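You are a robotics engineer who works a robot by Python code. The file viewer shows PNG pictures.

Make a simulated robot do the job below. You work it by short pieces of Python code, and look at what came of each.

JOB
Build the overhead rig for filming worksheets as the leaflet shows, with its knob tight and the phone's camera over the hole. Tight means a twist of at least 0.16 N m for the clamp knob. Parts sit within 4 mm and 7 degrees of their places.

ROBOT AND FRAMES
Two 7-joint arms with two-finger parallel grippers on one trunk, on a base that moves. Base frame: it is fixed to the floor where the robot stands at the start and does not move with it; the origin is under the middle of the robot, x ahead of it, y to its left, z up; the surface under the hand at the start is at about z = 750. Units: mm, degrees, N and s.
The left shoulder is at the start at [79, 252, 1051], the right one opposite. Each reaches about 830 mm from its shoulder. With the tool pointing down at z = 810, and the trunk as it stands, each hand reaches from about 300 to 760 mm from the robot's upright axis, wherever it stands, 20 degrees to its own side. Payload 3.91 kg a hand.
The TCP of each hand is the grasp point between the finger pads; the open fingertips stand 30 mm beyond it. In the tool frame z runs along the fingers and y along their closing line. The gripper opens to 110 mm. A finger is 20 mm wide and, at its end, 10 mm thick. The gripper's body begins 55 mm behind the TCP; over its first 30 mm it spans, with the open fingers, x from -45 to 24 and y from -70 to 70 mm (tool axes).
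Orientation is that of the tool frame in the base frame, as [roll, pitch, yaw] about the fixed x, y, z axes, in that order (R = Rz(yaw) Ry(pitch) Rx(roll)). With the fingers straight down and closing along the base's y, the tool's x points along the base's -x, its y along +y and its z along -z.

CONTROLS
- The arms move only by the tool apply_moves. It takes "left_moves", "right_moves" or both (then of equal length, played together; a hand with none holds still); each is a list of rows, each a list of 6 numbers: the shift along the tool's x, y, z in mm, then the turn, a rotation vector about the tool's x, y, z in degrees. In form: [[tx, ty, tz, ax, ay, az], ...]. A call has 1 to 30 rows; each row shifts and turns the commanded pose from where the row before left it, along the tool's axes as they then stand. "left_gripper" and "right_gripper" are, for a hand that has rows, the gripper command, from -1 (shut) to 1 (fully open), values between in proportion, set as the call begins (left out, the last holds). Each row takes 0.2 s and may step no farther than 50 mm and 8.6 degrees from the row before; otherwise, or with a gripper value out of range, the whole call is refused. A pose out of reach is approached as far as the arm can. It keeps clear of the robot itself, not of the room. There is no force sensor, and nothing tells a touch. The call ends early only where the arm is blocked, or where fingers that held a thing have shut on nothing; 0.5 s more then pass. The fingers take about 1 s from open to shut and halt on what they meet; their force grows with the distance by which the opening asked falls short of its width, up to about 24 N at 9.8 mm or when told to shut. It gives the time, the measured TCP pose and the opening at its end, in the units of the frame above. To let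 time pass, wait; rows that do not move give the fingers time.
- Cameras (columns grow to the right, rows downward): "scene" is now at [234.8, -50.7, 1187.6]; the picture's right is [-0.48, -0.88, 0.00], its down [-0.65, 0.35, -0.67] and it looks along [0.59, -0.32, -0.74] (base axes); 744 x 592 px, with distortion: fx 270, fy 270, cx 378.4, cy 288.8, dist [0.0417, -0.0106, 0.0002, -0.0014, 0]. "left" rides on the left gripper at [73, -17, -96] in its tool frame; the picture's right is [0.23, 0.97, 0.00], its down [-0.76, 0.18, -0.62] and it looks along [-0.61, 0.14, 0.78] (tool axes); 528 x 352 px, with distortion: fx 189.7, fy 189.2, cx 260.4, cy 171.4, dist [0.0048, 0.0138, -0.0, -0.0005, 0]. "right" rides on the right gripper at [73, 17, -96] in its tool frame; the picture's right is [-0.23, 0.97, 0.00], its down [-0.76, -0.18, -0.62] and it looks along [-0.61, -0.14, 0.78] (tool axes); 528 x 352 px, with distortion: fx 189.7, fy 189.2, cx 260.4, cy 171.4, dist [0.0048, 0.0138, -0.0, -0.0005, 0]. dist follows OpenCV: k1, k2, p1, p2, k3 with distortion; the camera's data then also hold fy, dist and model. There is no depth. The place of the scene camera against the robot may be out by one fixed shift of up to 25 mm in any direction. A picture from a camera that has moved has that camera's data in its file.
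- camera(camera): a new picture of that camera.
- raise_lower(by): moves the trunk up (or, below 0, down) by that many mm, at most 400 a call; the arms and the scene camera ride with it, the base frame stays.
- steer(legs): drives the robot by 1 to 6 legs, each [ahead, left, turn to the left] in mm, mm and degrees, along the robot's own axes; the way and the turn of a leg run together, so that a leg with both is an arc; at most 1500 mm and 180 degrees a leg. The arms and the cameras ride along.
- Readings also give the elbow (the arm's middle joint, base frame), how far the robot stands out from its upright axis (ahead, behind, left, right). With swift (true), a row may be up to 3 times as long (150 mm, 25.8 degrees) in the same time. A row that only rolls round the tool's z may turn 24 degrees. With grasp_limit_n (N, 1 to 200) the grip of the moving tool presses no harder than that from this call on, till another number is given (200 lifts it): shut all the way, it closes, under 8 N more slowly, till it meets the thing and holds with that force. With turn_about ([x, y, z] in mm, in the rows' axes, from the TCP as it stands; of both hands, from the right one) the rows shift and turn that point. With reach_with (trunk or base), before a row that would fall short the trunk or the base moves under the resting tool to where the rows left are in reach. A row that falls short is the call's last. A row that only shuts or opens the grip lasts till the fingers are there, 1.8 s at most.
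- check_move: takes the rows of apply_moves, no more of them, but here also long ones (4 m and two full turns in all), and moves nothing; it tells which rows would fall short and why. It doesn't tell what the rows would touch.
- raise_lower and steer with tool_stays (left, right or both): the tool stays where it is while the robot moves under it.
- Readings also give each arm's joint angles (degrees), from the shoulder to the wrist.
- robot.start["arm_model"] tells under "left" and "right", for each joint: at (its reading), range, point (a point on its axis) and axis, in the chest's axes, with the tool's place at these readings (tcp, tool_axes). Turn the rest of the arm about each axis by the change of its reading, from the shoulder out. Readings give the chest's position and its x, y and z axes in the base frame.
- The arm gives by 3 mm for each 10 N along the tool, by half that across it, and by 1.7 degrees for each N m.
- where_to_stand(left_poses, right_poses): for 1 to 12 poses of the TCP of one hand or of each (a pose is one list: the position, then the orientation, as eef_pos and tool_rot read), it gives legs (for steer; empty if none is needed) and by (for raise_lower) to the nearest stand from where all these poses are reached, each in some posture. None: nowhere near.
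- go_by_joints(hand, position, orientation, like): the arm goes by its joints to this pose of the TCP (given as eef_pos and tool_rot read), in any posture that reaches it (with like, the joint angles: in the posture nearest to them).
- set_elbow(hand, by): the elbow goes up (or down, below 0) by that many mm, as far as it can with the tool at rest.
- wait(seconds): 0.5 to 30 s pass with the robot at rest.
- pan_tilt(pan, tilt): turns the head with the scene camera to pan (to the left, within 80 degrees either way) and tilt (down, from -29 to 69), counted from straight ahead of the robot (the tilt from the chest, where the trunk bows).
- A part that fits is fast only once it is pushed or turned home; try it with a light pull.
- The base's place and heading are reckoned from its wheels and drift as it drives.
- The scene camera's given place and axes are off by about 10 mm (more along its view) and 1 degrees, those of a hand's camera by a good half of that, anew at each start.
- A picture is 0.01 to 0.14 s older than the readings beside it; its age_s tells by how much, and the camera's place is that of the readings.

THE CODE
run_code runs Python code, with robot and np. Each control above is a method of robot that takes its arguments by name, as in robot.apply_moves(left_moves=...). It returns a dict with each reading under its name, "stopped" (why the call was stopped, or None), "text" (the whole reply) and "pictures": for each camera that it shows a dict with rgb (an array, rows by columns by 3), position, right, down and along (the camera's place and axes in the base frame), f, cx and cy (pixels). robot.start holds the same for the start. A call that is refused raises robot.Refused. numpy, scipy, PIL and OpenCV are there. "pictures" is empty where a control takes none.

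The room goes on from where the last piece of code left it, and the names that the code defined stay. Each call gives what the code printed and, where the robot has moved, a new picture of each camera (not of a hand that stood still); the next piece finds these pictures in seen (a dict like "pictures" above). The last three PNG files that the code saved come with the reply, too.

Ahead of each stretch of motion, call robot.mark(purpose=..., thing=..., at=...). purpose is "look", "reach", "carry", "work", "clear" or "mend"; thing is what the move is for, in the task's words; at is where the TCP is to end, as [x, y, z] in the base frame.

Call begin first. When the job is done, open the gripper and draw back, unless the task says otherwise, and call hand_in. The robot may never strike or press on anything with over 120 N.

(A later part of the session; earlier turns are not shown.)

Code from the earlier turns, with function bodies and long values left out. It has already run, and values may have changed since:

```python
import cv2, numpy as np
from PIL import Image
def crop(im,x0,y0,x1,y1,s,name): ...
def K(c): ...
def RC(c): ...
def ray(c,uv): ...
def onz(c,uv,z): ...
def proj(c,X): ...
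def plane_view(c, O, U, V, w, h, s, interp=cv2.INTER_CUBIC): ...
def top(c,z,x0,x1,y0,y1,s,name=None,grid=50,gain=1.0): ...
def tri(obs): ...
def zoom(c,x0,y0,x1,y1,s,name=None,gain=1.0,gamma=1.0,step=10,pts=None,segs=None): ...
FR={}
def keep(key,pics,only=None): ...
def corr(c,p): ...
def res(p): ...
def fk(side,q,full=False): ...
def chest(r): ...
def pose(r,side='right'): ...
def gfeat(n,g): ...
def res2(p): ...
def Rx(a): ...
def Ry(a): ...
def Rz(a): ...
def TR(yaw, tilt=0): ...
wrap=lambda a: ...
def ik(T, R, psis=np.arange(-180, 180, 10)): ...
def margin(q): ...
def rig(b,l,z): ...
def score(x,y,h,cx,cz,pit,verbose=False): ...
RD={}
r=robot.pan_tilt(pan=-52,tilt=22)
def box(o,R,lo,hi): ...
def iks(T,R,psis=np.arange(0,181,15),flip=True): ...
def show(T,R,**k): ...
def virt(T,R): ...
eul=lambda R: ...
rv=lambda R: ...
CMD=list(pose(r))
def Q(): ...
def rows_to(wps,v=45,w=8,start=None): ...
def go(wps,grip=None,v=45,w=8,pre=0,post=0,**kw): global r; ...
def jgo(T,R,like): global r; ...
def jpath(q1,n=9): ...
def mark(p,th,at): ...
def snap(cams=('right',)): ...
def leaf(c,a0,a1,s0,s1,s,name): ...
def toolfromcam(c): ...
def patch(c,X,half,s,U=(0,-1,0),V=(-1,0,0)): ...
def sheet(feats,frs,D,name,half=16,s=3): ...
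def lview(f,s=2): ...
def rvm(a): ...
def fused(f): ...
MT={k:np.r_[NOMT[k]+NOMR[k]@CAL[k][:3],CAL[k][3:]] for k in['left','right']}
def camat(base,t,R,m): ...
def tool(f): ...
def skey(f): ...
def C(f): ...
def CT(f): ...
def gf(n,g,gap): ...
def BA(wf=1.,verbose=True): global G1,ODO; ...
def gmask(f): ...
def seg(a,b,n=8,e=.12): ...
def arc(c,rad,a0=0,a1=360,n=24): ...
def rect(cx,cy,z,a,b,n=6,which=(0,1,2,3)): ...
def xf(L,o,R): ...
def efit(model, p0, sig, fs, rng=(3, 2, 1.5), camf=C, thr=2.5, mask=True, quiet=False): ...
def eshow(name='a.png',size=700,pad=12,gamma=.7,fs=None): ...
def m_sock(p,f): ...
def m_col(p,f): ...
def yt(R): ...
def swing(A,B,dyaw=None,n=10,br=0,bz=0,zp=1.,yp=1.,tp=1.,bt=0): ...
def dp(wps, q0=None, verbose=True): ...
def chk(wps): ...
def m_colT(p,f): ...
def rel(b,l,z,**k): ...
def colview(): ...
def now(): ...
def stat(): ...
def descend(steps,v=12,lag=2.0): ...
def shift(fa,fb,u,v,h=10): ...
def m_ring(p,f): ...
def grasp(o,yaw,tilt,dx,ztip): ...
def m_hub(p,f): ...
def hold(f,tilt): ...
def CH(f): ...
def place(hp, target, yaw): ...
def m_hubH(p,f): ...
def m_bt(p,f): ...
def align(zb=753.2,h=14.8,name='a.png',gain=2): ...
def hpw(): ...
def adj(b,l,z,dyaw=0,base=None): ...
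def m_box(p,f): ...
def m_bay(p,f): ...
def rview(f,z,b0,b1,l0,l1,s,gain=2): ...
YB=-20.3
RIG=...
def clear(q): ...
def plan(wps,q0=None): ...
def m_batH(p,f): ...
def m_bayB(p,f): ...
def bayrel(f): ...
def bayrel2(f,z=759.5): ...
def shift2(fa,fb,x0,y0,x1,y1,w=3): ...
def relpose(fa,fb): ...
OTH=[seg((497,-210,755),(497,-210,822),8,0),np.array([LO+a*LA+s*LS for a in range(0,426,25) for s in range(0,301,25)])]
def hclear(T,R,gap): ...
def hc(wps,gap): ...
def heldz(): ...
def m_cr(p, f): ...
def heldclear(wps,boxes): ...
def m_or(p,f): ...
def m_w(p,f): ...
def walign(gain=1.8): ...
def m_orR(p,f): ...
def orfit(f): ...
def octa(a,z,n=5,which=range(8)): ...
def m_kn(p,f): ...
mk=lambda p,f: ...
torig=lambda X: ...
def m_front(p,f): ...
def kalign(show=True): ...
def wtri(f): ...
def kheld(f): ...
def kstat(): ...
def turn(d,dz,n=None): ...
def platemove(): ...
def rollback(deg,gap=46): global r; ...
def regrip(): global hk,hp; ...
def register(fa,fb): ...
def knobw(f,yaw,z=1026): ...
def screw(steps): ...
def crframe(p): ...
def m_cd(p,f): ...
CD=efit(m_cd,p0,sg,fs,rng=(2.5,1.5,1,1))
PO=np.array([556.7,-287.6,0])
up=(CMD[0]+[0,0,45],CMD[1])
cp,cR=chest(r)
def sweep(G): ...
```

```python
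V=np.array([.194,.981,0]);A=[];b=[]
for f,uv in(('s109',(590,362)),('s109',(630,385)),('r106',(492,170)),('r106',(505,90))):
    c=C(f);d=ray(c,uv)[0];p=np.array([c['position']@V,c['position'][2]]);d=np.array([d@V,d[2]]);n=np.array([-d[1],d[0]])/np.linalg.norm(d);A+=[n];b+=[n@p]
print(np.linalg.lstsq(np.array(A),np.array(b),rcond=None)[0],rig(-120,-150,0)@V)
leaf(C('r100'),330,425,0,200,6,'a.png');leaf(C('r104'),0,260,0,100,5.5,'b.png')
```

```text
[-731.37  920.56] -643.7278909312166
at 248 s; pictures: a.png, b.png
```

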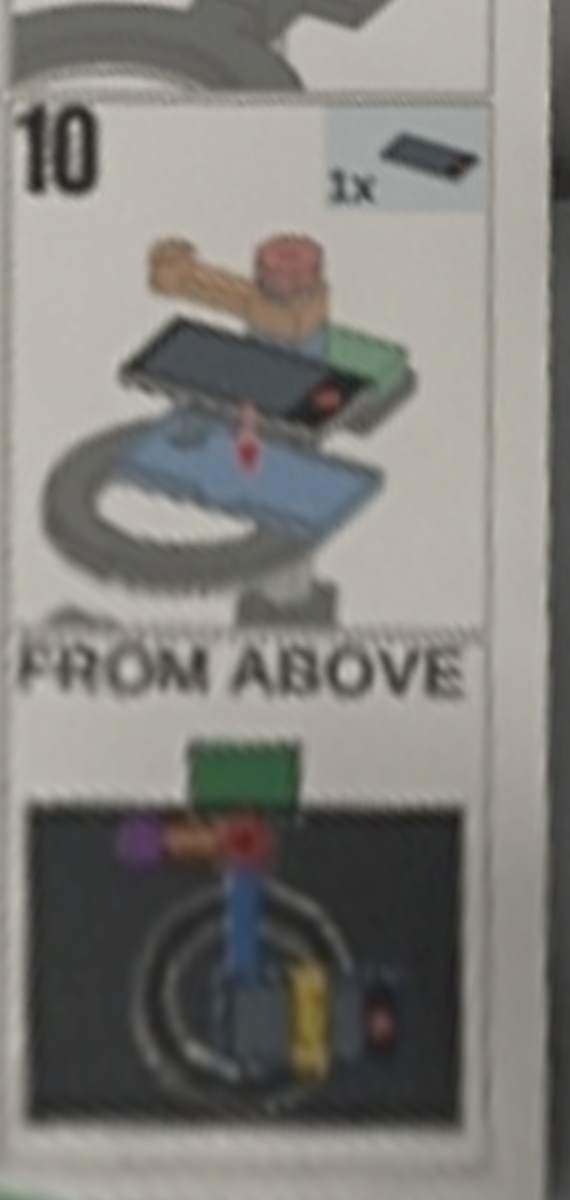

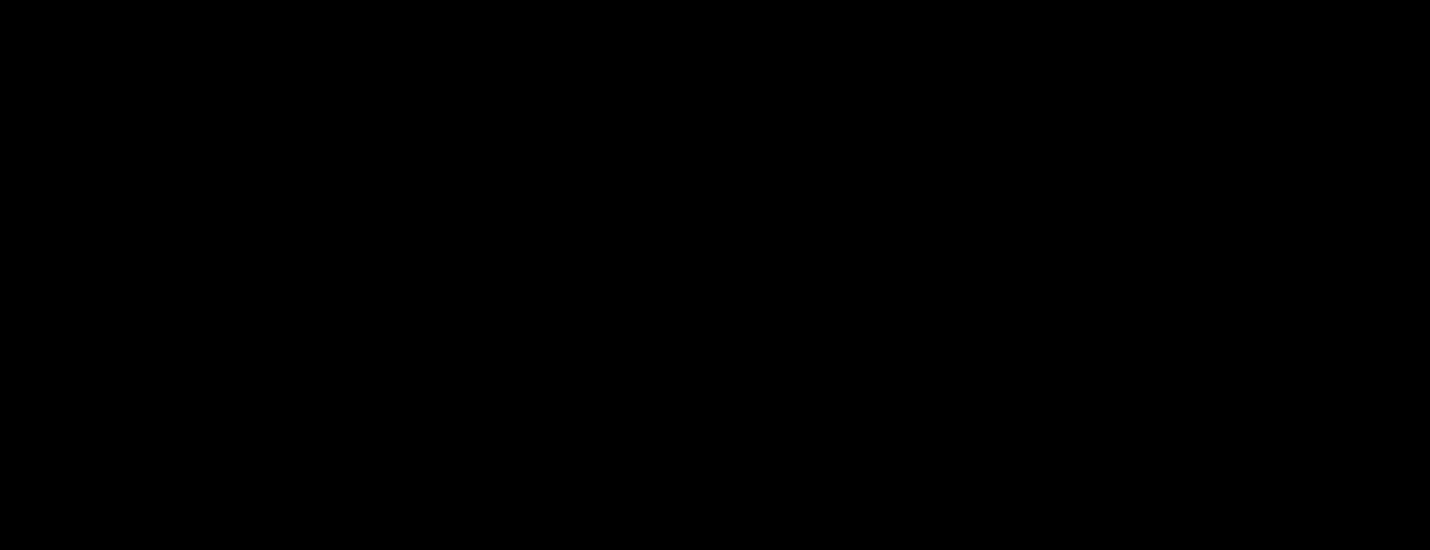

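```python
RIG.append(np.array([rig(b,l,1042) for b in(-17,0,17) for l in(-17,0,17)]))
G=grasp(PO,93.5,0,0,756);H=(G[0]+[0,0,45],G[1]);up=(CMD[0]+[0,0,42],CMD[1])
W=[up]+swing(up,H,137,8,zp=2.2,bz=10);hc(W,76)
if plan(W):
    mark('reach','phone',G[0]);go(W);k=snap(('right','scene'));print(clear(Q()))
```

```text
hand clear [28, 25, 39, 35, 74, 117, 157, 108, 71]
margin [8, 10, 13, 17, 22, 27, 22, 18, 17] 
psi [55, 60, 65, 70, 75, 80, 75, 70, 70] maxstep 21 
clear [162, 167, 171, 174, 169, 154, 101, 52, 38] 
end q [  29.   67.  -24.  127. -119.   90.  -36.]
9 every row is in reach
t 253.1 stop None | tcp [ 556.93 -286.07  834.06] err(rig) [-0.31  1.51  3.06] rot [-0.04 -0.29 -0.04] gap 75.8 q [  92.   79.  -97.  127. -111.   71.  -27.] elb [ 414. -541. 1135.]
frame 110
74.12151216837302
at 253 s; pictures: scene, right
```

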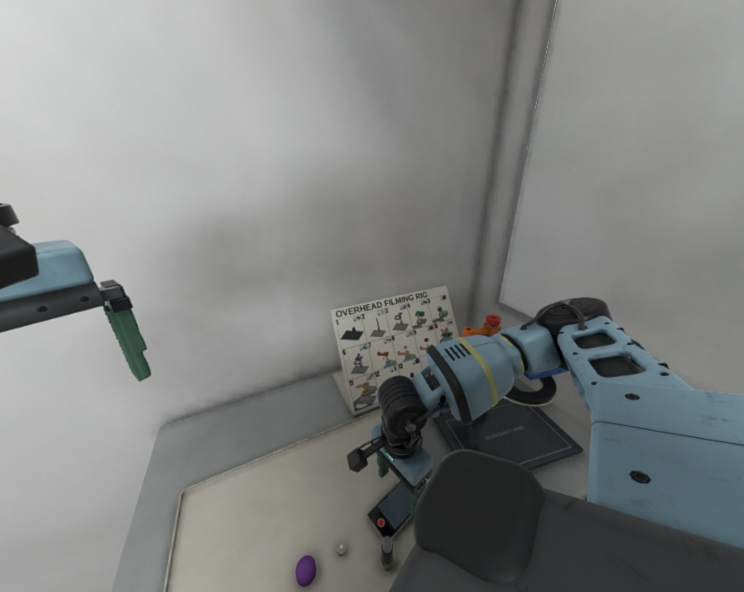

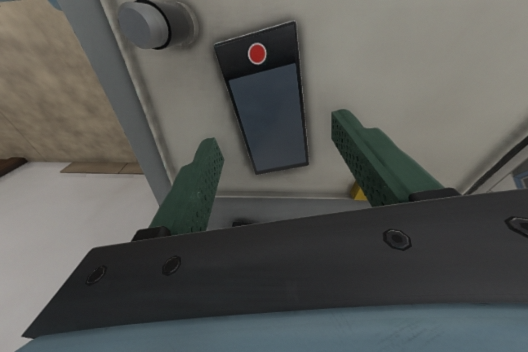

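```python
def m_ph(p,f):
    o=[p['x']+p.get('dx'+f,0),p['y']+p.get('dy'+f,0),0]
    return xf(rect(0,0,p['z'],p['a'],p['b'],14)+[arc((p['c'],0,p['z']),p['rr'],n=14),seg((p['s'],-22,p['z']),(p['s'],22,p['z']),10)],o,Rz(p['yaw']))
fs=['r110','r28','r37','r45','r63'];p0=dict(x=556.7,y=-287.6,z=763,a=117,b=55.5,yaw=93.5,c=46.5,rr=6.3,s=35);sg=dict(x=3,y=3,z=3,a=2,b=2,yaw=3,c=2,rr=.5,s=2)
for f in fs[1:]:
    for a in('dx','dy'): p0[a+f]=0;sg[a+f]=.6
PH=efit(m_ph,p0,sg,fs,rng=(2.5,1.5,1,1));eshow('a.png',700,fs=fs[:4])
zoom(C('r110'),100,0,330,190,5,'b.png',gamma=.7)
```

```text
x=556.72(0.05) y=-289.40(0.25) z=762.47(0.55) a=119.64(0.44) b=56.64(0.21) yaw=93.56(0.06) c=48.24(0.19) rr=6.57(0.05) s=36.48(0.15) dxr28=-0.23(0.52) dyr28=0.15(0.25) dxr37=-0.64(0.26) dyr37=1.05(0.23) dxr45=0.35(0.19) dyr45=0.59(0.65) dxr63=0.15(0.19) dyr63=0.01(0.60) | med px 0.13 {'r110': 80, 'r28': 48, 'r37': 56, 'r45': 56, 'r63': 14}
at 253 s; pictures: a.png, b.png
```

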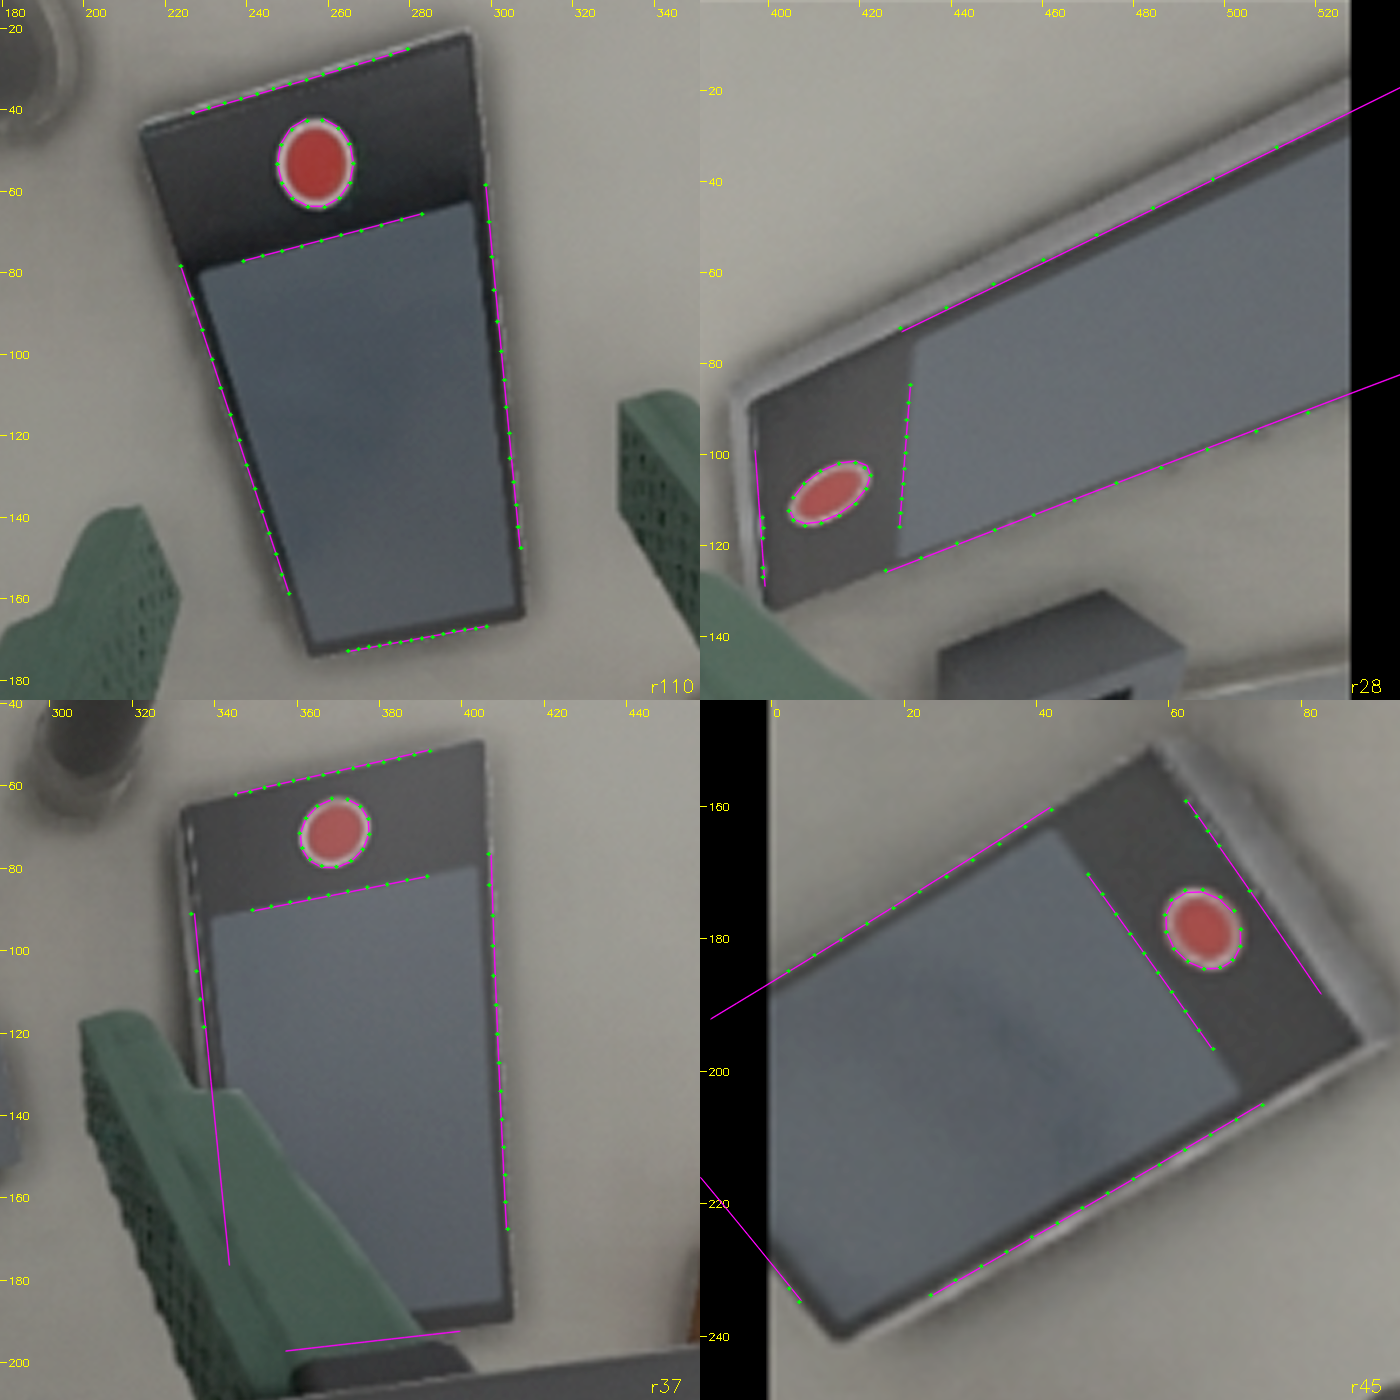

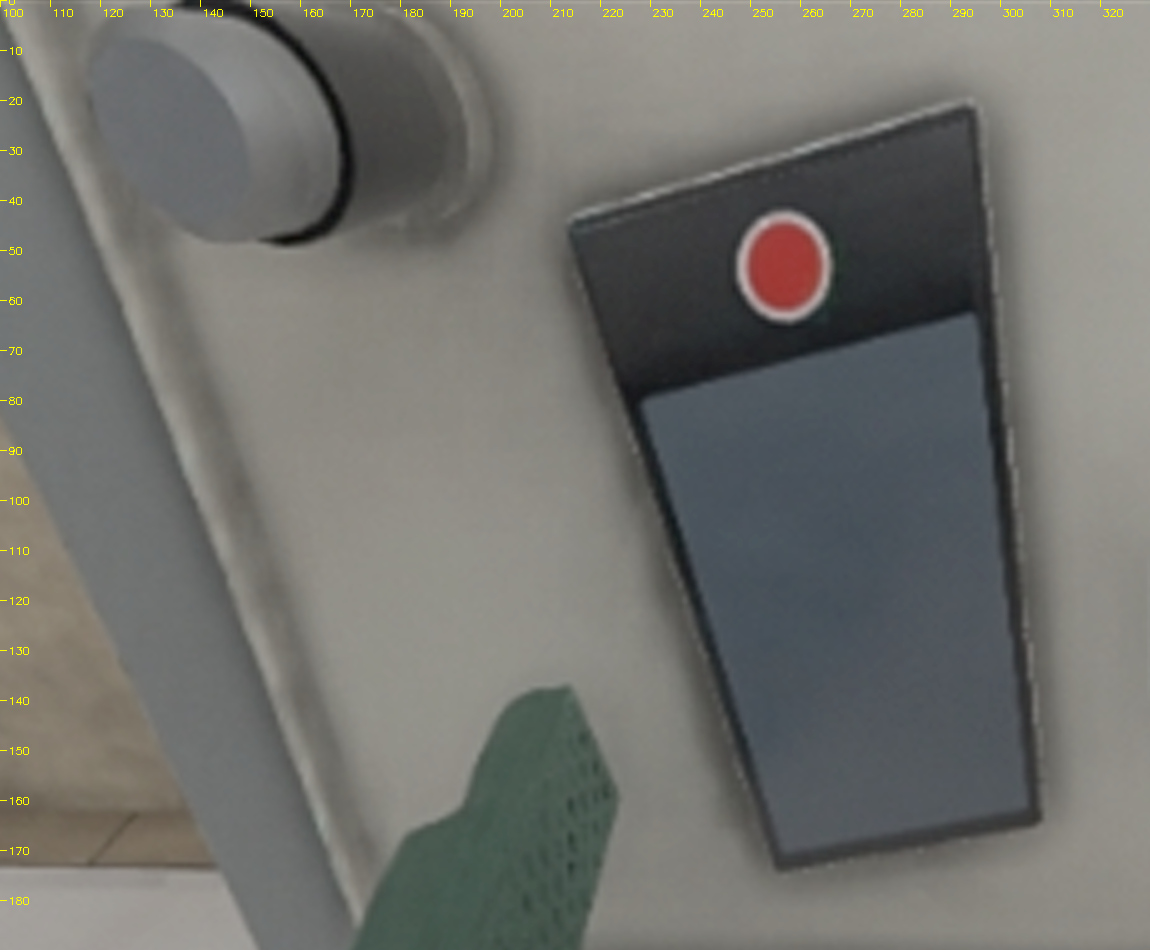

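```python
def phframe(p,f=''): return np.array([p['x']+p.get('dx'+f,0),p['y']+p.get('dy'+f,0),p['z']+p.get('dz'+f,0)]),Rz(p['yaw'])@rvm([p['rx'],p['ry'],0])
def m_ph(p,f):
    return xf(rect(0,0,0,p['a'],p['b'],14)+[arc((p['c'],0,0),p['rr'],n=14)]+rect((p['s']+p['s2'])/2,0,0,p['s']-p['s2'],p['sw'],12),*phframe(p,f))
fs=['r110','r28','r37','r45','r63','r38'];p0=dict(x=556.7,y=-288.5,z=763.5,a=117.5,b=56,yaw=93.5,c=47.3,rr=6.5,s=35.8,s2=-54.5,sw=51,rx=0,ry=1);sg=dict(x=3,y=3,z=3,a=2,b=2,yaw=3,c=2,rr=.5,s=2,s2=2,sw=2,rx=2,ry=2)
for f in fs[1:]:
    for a in('dx','dy','dz'): p0[a+f]=0;sg[a+f]=.6
PH=efit(m_ph,p0,sg,fs,rng=(1.5,1,1,1));eshow('a.png',700,fs=fs[:4])
```

```text
x=556.70(0.04) y=-288.03(0.23) z=764.79(0.50) a=116.96(0.40) b=55.61(0.18) yaw=93.56(0.04) c=47.15(0.18) rr=6.52(0.04) s=35.47(0.15) s2=-53.89(0.20) sw=51.15(0.16) rx=-0.27(0.14) ry=0.94(0.07) dxr28=-0.67(0.57) dyr28=-0.28(0.31) dzr28=-1.79(0.48) dxr37=-0.68(0.33) dyr37=0.88(0.25) dzr37=-1.55(0.49) dxr45=0.14(0.17) dyr45=0.22(0.57) dzr45=-1.70(0.31) dxr63=1.02(0.20) dyr63=0.02(0.60) dzr63=-0.06(0.61) dxr38=0.31(0.30) dyr38=-0.06(0.24) dzr38=-2.26(0.34) | med px 0.12 {'r110': 118, 'r28': 58, 'r37': 72, 'r45': 82, 'r63': 14, 'r38': 91}
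at 253 s; pictures: a.png
```

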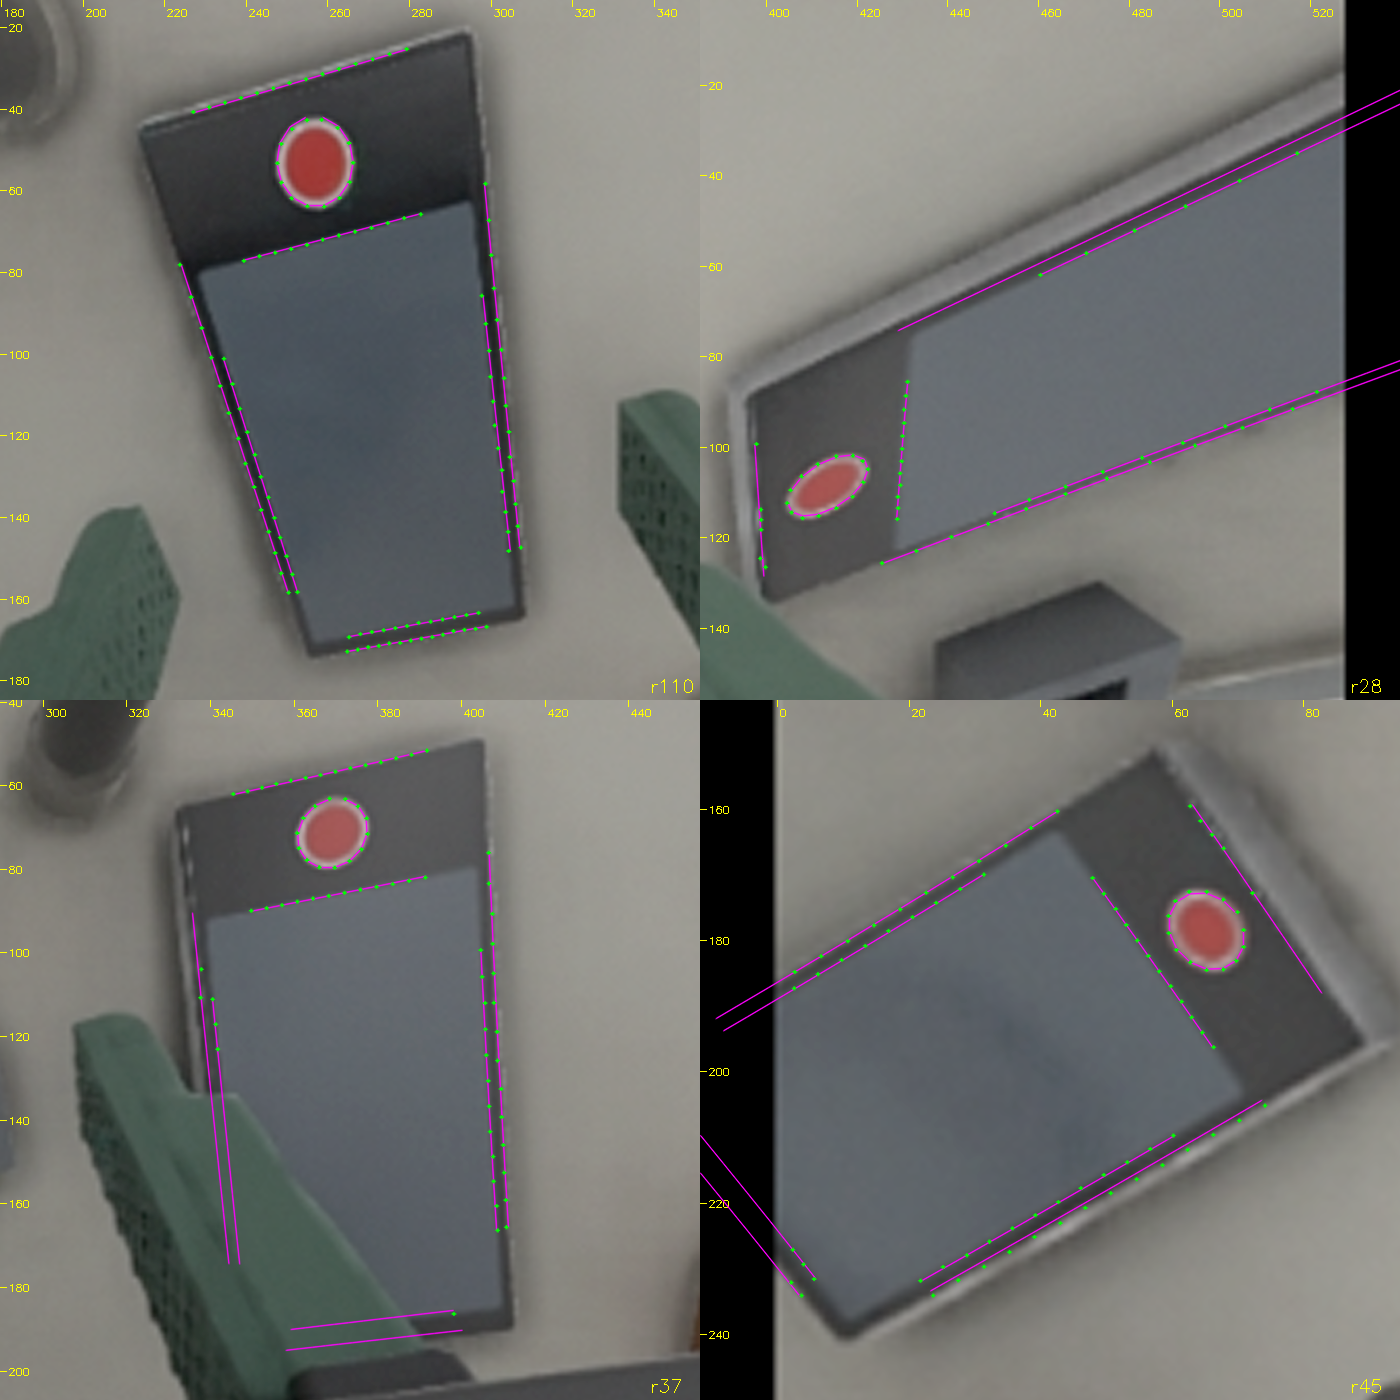

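```python
G=grasp([556.6,-288.5],93.56,0,0,755.8);go([G],grip=70,v=25);k=snap()
def phfit(f,p0,camf=C,sg=dict(x=2,y=2,z=2,yaw=2,rx=1,ry=1)):
    return efit(m_ph,{a:b for a,b in p0.items() if a[0]!='d'},sg,[f],rng=(3,2,1.5,1,1),camf=camf)
p=phfit(f'r{k}',PH);t,R=fused(f'r{k}');print('phone top centre in tool',R.T@(phframe(p)[0]-t));eshow()
```

```text
t 253.9 stop None | tcp [ 557.65 -288.27  786.68] err(rig) [0.9  0.58 0.88] rot [-0.04 -0.16 -0.11] gap 70.5 q [  86.   76.  -99.  122. -116.   65.  -26.] elb [ 429. -531. 1118.]
frame 111
x=556.16(0.05) y=-287.65(0.05) z=764.16(0.13) yaw=93.53(0.07) rx=-0.46(0.36) ry=0.65(0.12) | med px 0.23 {'r111': 115}
phone top centre in tool [ 0.75 -1.49 22.52]
at 254 s; pictures: scene, right, a.png
```

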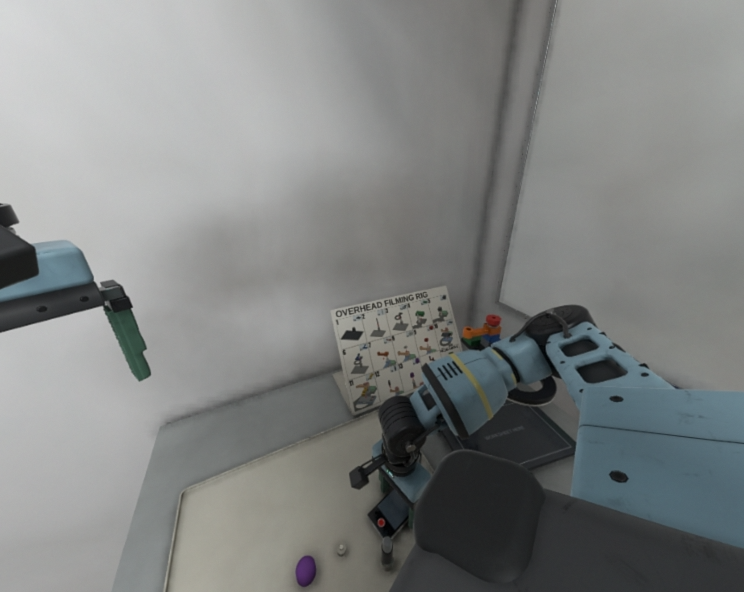

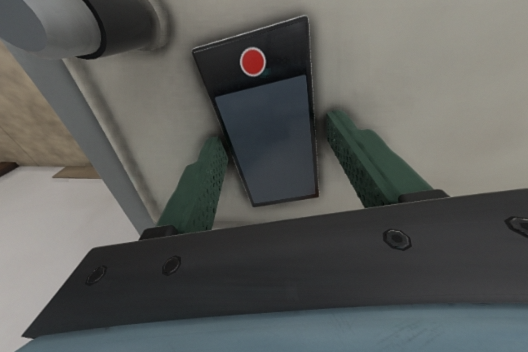

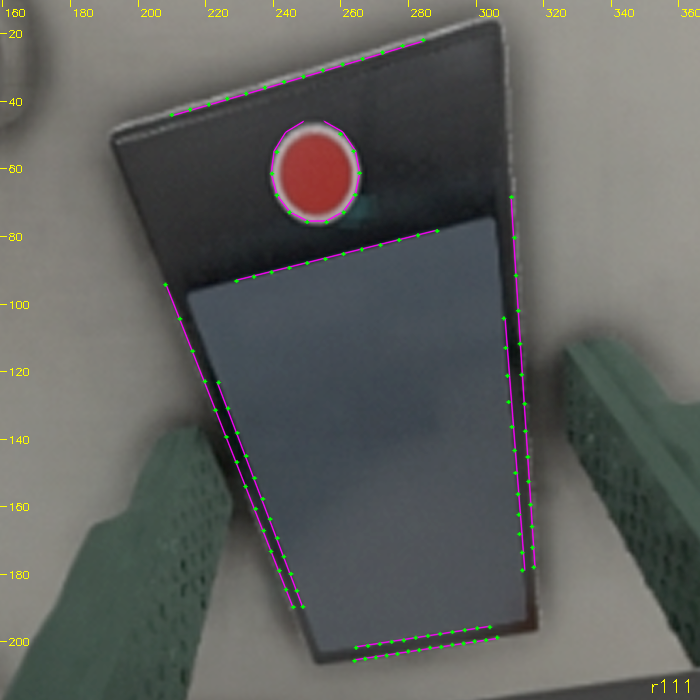

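```python
go([(CMD[0]+CMD[1]@[.8,-1.0,0],CMD[1])],grip=0,post=1);k=snap();f=f'r{k}'
hold(f,0);p=phfit(f,{**PH,'x':0,'y':0,'z':764,'yaw':0},CH);eshow()
```

```text
t 255.0 stop None | tcp [ 557.41 -287.98  787.89] err(rig) [1.81 0.44 2.09] rot [-0.12 -0.27 -0.13] gap 57.4 q [  86.   76.  -99.  122. -116.   65.  -26.] elb [ 429. -531. 1118.]
frame 112
tip z 757.8880539480382 tilt -0.21794307448221859
x=0.60(0.07) y=-0.01(0.05) z=764.81(0.14) yaw=0.17(0.07) rx=-0.18(0.33) ry=0.90(0.11) | med px 0.20 {'r112': 107}
at 255 s; pictures: scene, right, a.png
```

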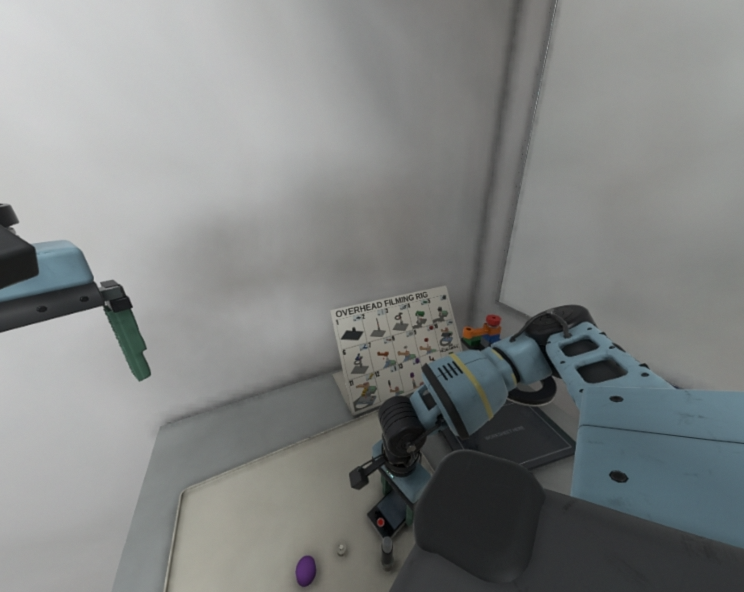

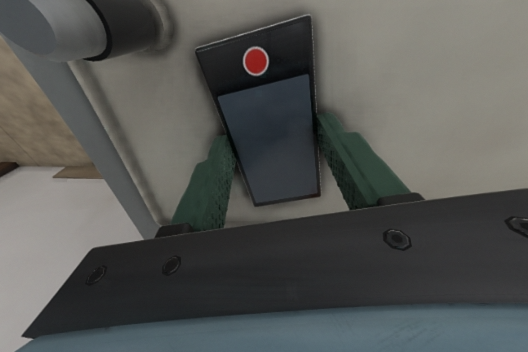

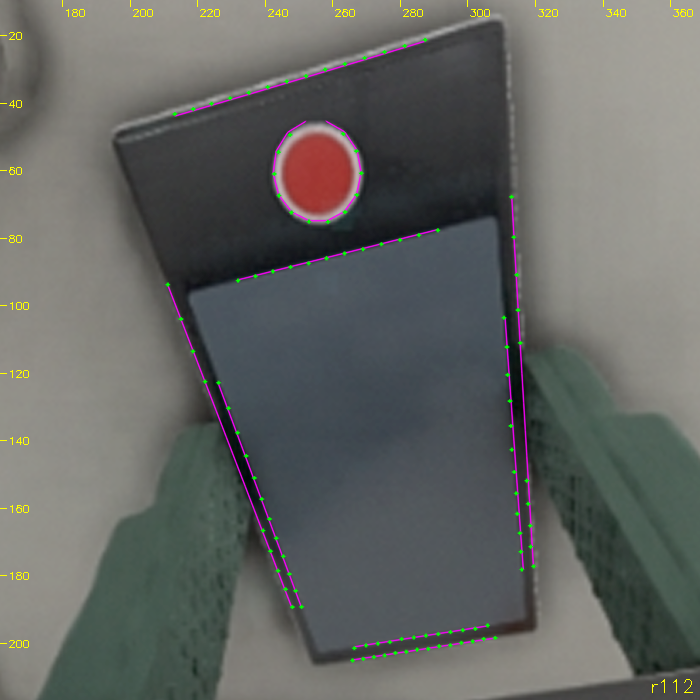

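```python
PHH=p;hp=np.array([p['x'],p['y'],p['z']-9.3])
ims=[]
for b,l,z,y in((-120,35,1025,-55),(-115,20,1020,-45),(-100,10,1030,-75),(-120,30,1015,-25)):
    M=place(hp,rig(b,l,z),y);c=camat(FR['r112'],*M,MT['right'])
    ims.append(zoom(c,0,0,528,352,1.3,step=0,segs=box(*crframe(CD),[-32,-62,-10],[32,62,0])))
Image.fromarray(np.vstack([np.hstack(ims[:2]),np.hstack(ims[2:])])).save('a.png')
```

```text
at 255 s; pictures: a.png
```

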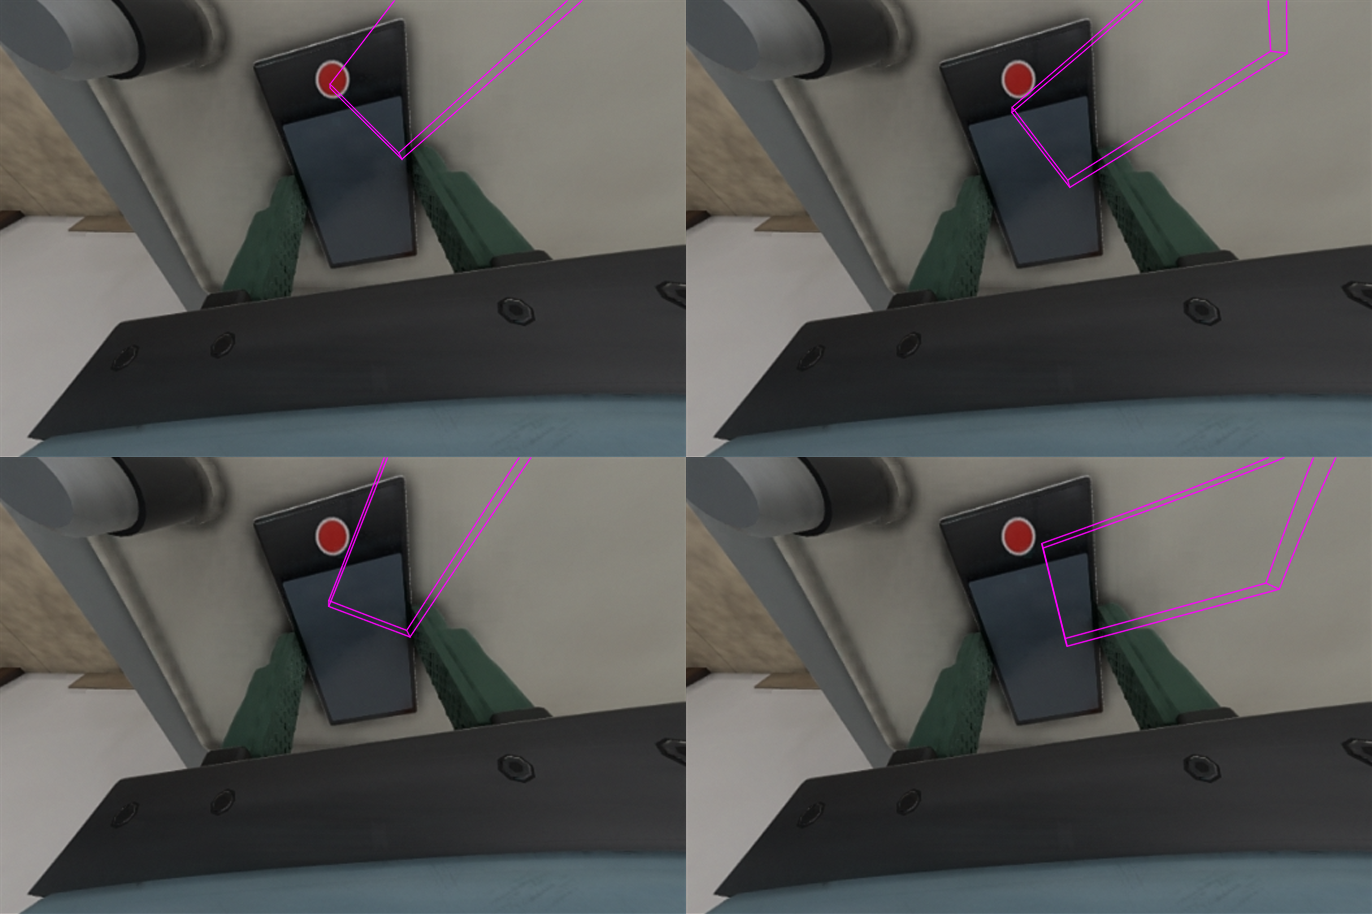

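```python
up=(CMD[0]+[0,0,40],CMD[1],25);M=place(hp,rig(-103,38,1018),-22)
W=[up]+swing(up,M,-115,8,zp=2.2,bz=8);hc(W,57);heldclear(W,[([-60,-29,-2],[60,29,10])])
if plan(W):
    mark('carry','phone',place(hp,rig(-119.5,-44,982),-110.3)[0]);go(W);k=snap(('right','scene'));f=f'r{k}';p=phfit(f,PHH,CH)
```

```text
hand clear [72, 101, 146, 127, 94, 68, 62, 37, 32]
held clear [32, 74, 130, 89, 61, 52, 50, 23, 26]
margin [17, 16, 16, 19, 23, 26, 30, 28, 26] 
psi [90, 85, 85, 85, 85, 85, 85, 85, 85] maxstep 26 
clear [62, 81, 115, 151, 174, 173, 169, 159, 152] 
end q [ 75. 121. -60. 107. -73.  82.  26.]
10 every row is in reach
t 259.2 stop None | tcp [ 528.15 -576.09 1052.6 ] err(rig) [ 0.24 -1.97  2.22] rot [ 0.04 -0.03 -0.28] gap 57.4 q [112. 114. -77. 106. -86. 101.  29.] elb [ 227. -586. 1182.]
frame 113
x=0.73(0.04) y=0.17(0.05) z=765.31(0.14) yaw=-0.08(0.07) rx=0.52(0.32) ry=0.61(0.13) | med px 0.13 {'r113': 97}
at 259 s; pictures: scene, right
```

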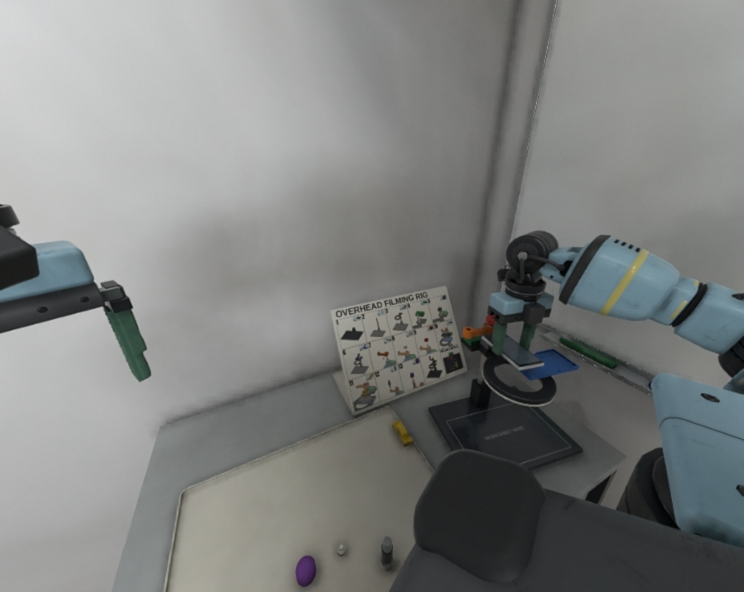

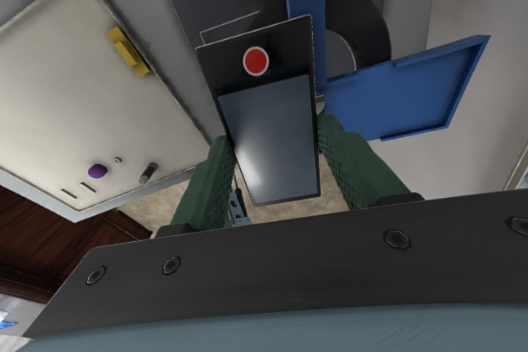

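```python
zoom(C('r113'),315,20,505,160,7,'b.png',gamma=.7)
def m_cd(p,f):
    A,B,w,n,d=p['A']/2,p['B']/2,p['w'],p['n']/2,p['d'];o,R=crframe(p);c=R.T@(C(f)['position']-o);E=[]
    for sx in(-1,1):
        for sy in(-1,1):
            y1=sy*(B-4) if not(sy>0 and (sx>0 or f=='r113')) else 28
            E+=[seg((sx*A,sy*(n+1)+p['n0'],0),(sx*A,y1,0),8)]
            if sx*c[0]<A-25: E+=[seg((sx*(A-w),sy*(n+1),0),(sx*(A-w),y1,0),8),seg((sx*(A-w),sy*(n+3),-d),(sx*(A-w),y1*.9,-d),6),seg((sx*(A-w),sy*n+p['n0'],0),(sx*(A-w),sy*n+p['n0'],-d),4,.25)][:2]
        E+=[seg((sx*A,-n+4,-d),(sx*A,n-4,-d),5)]
    for sy in(-1,1):
        if sy>0 and f=='r113': continue
        E+=[seg((-A,sy*B,0),(A,sy*B,0),10)]
        if sy*c[1]<B-25: E+=[seg((-A+3,sy*(B-w),0),(A-3,sy*(B-w),0),10)]
    if 'db'+f in p: o=o+Rz(YB)@[p['db'+f],p['dl'+f],p.get('dz'+f,0)]
    return xf(E,o,R)
fs=['r113','r82','r85','r86','r91','r95','r100','r97','r109','r106','r99']
p0=dict(b=-119.5,l=-44,z=986.5,yaw=0,rx=0,ry=-1,A=64.5,B=124.5,w=2.6,n=23.5,n0=0,d=5)
sg=dict(b=3,l=3,z=4,yaw=2,rx=2,ry=2,A=2,B=2,w=.5,d=2)
for f in fs:
    for a in('db','dl','dz'): p0[a+f]=0;sg[a+f]=.7
CD=efit(m_cd,p0,sg,fs,rng=(2.5,1.5,1,1));eshow('a.png',1100,fs=['r113'])
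```

```text
Traceback (most recent call last):
  File "code115", line 21, in <module>
    CD=efit(m_cd,p0,sg,fs,rng=(2.5,1.5,1,1));eshow('a.png',1100,fs=['r113'])
  File "code22", line 42, in efit
    s=least_squares(rs,[p[k] for k in ks],loss='soft_l1' if w>1.6 else 'cauchy',f_scale=1.2,diff_step=None);p={**p,**dict(zip(ks,map(float,s.x)))}
  File "code22", line 40, in rs
    ok,E,N,wt=M[f];o.append((((proj(cs[f],np.vstack(model(q,f)))-E)*N).sum(1)*wt)[ok]/.25)
                               ~~~~~~~~~~~~~~~~~~~~~~~~~~~~~~~~~^~
ValueError: operands could not be broadcast together with shapes (100,2) (110,2)
at 259 s; pictures: b.png
```

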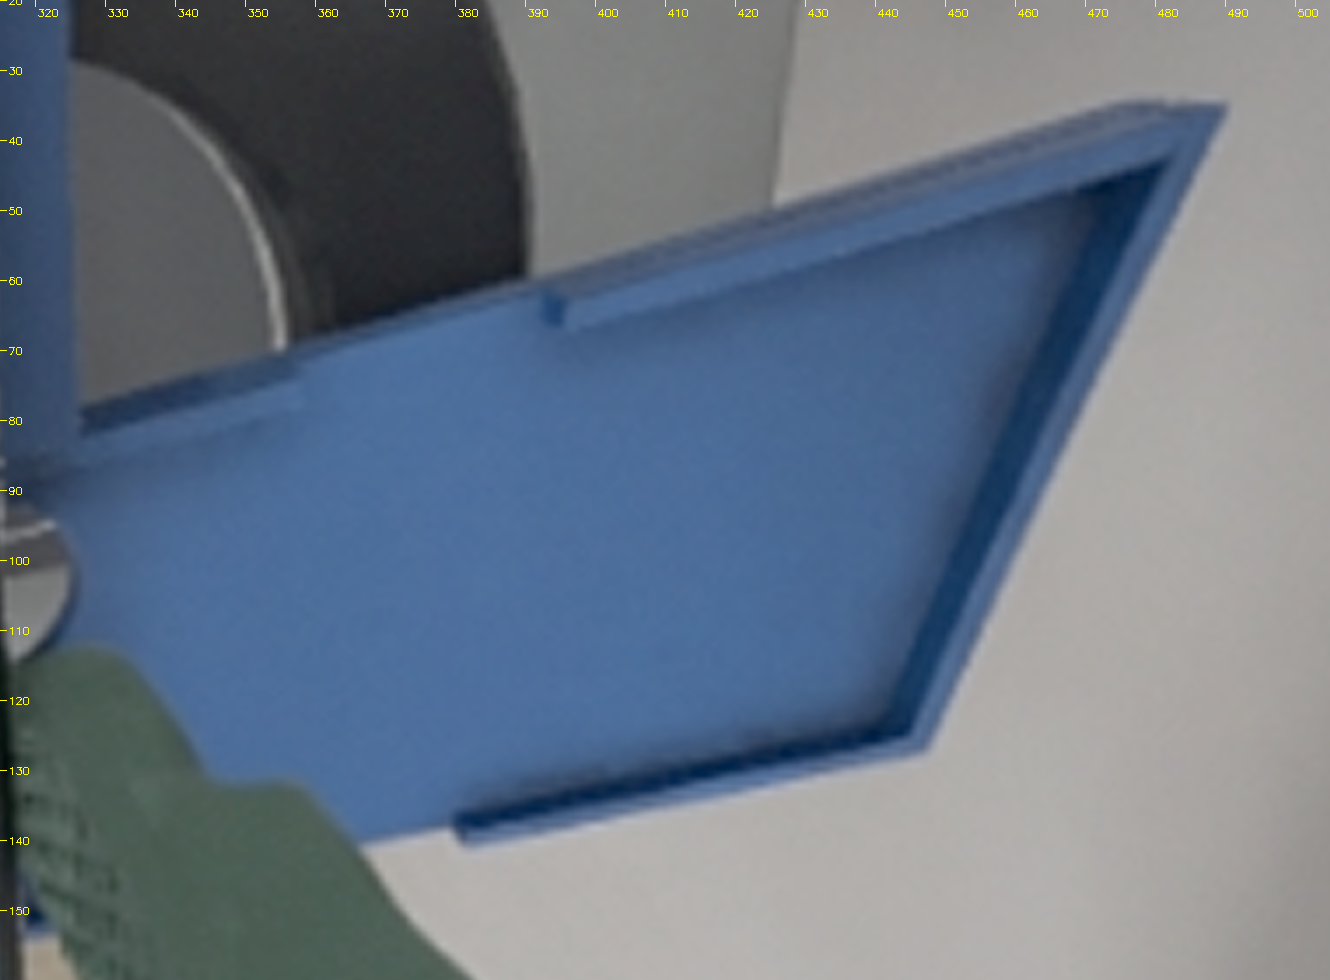

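```python
CC={}
def m_cd(p,f):
    A,B,w,n,d,h=p['A']/2,p['B']/2,p['w'],p['n']/2,p['d'],p['h'];o,R=crframe(p);E=[]
    if f not in CC: CC[f]=np.array(torig(C(f)['position']))-[-119.5,-44,986]
    c=CC[f];ym=20 if f=='r113' else B-4
    for a,b in((-B+4,-n-1),(n+1,ym)):
        E+=[seg((-A,a,0),(-A,b,0),8),seg((-A+w,a,0),(-A+w,b,0),8),seg((-A+w,a,-d),(-A+w,b,-d),6)]
    E+=[seg((-A,-n+3,-d),(-A,n-5,-d),6),seg((-A+w,-n,0),(-A+w,-n,-d),4,.25)]
    if c[0]>A+30: E+=[seg((A,-B,-h),(A,28,-h),16),seg((A,-n+4,-d),(A,n-4,-d),5)]
    E+=[seg((A-w,-B+4,0),(A-w,-n-1,0),8)]
    E+=[seg((-A,-B,0),(A,-B,0),10)]
    if c[1]>-B+25: E+=[seg((-A+3,-B+w,0),(A-3,-B+w,0),10),seg((-A+3,-B+w,-d),(A-8,-B+w,-d),6)]
    if f!='r113':
        if c[1]<B-25: E+=[seg((-A,B,0),(A,B,0),10),seg((-A+3,B-w,0),(A-3,B-w,0),10)]
        elif c[1]>B+25: E+=[seg((-A,B,-h),(A,B,-h),10)]
    if 'db'+f in p: o=o+Rz(YB)@[p['db'+f],p['dl'+f],p.get('dz'+f,0)]
    return xf(E,o,R)
fs=['r113','r82','r85','r86','r91','r95','r100','r97','r109','r106','r99']
p0=dict(b=-120,l=-44,z=986.5,yaw=0,rx=0,ry=-1,A=63.7,B=124.5,w=2.6,n=23.5,d=5,h=10.3)
sg=dict(b=3,l=3,z=4,yaw=2,rx=2,ry=2,A=2,B=2,w=.5,d=2,h=1,n=1)
for f in fs:
    for a in('db','dl','dz'): p0[a+f]=0;sg[a+f]=.7
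CD=efit(m_cd,p0,sg,fs,rng=(2.5,1.5,1,1));eshow('a.png',700,fs=['r113','r85','r95','r109'])
```

```text
b=-120.05(0.83) l=-44.04(0.40) z=986.42(0.91) yaw=-0.23(0.07) rx=0.10(0.09) ry=-2.41(0.14) A=65.21(0.40) B=126.06(0.70) w=2.69(0.03) d=4.77(0.06) h=9.50(0.10) n=23.87(0.22) dbr113=-1.54(0.48) dlr113=-0.31(0.50) dzr113=-0.01(0.40) dbr82=-2.33(0.70) dlr82=-1.77(0.62) dzr82=-3.17(0.74) dbr85=-0.97(0.38) dlr85=0.11(0.42) dzr85=-2.22(0.39) dbr86=-0.62(0.46) dlr86=-1.26(0.48) dzr86=-1.08(0.49) dbr91=1.29(0.45) dlr91=-0.60(0.41) dzr91=0.07(0.40) dbr95=0.22(0.45) dlr95=1.48(0.41) dzr95=0.25(0.42) dbr100=0.20(0.37) dlr100=-0.38(0.45) dzr100=-0.15(0.40) dbr97=0.23(0.58) dlr97=0.08(0.54) dzr97=-0.14(0.61) dbr109=-0.05(0.43) dlr109=0.98(0.39) dzr109=0.73(0.40) dbr106=0.35(0.47) dlr106=0.38(0.39) dzr106=2.12(0.43) dbr99=3.36(0.47) dlr99=0.89(0.39) dzr99=3.64(0.41) | med px 0.13 {'r113': 79, 'r82': 63, 'r85': 99, 'r86': 34, 'r91': 94, 'r95': 94, 'r100': 72, 'r97': 21, 'r109': 65, 'r106': 55, 'r99': 57}
at 259 s; pictures: a.png
```

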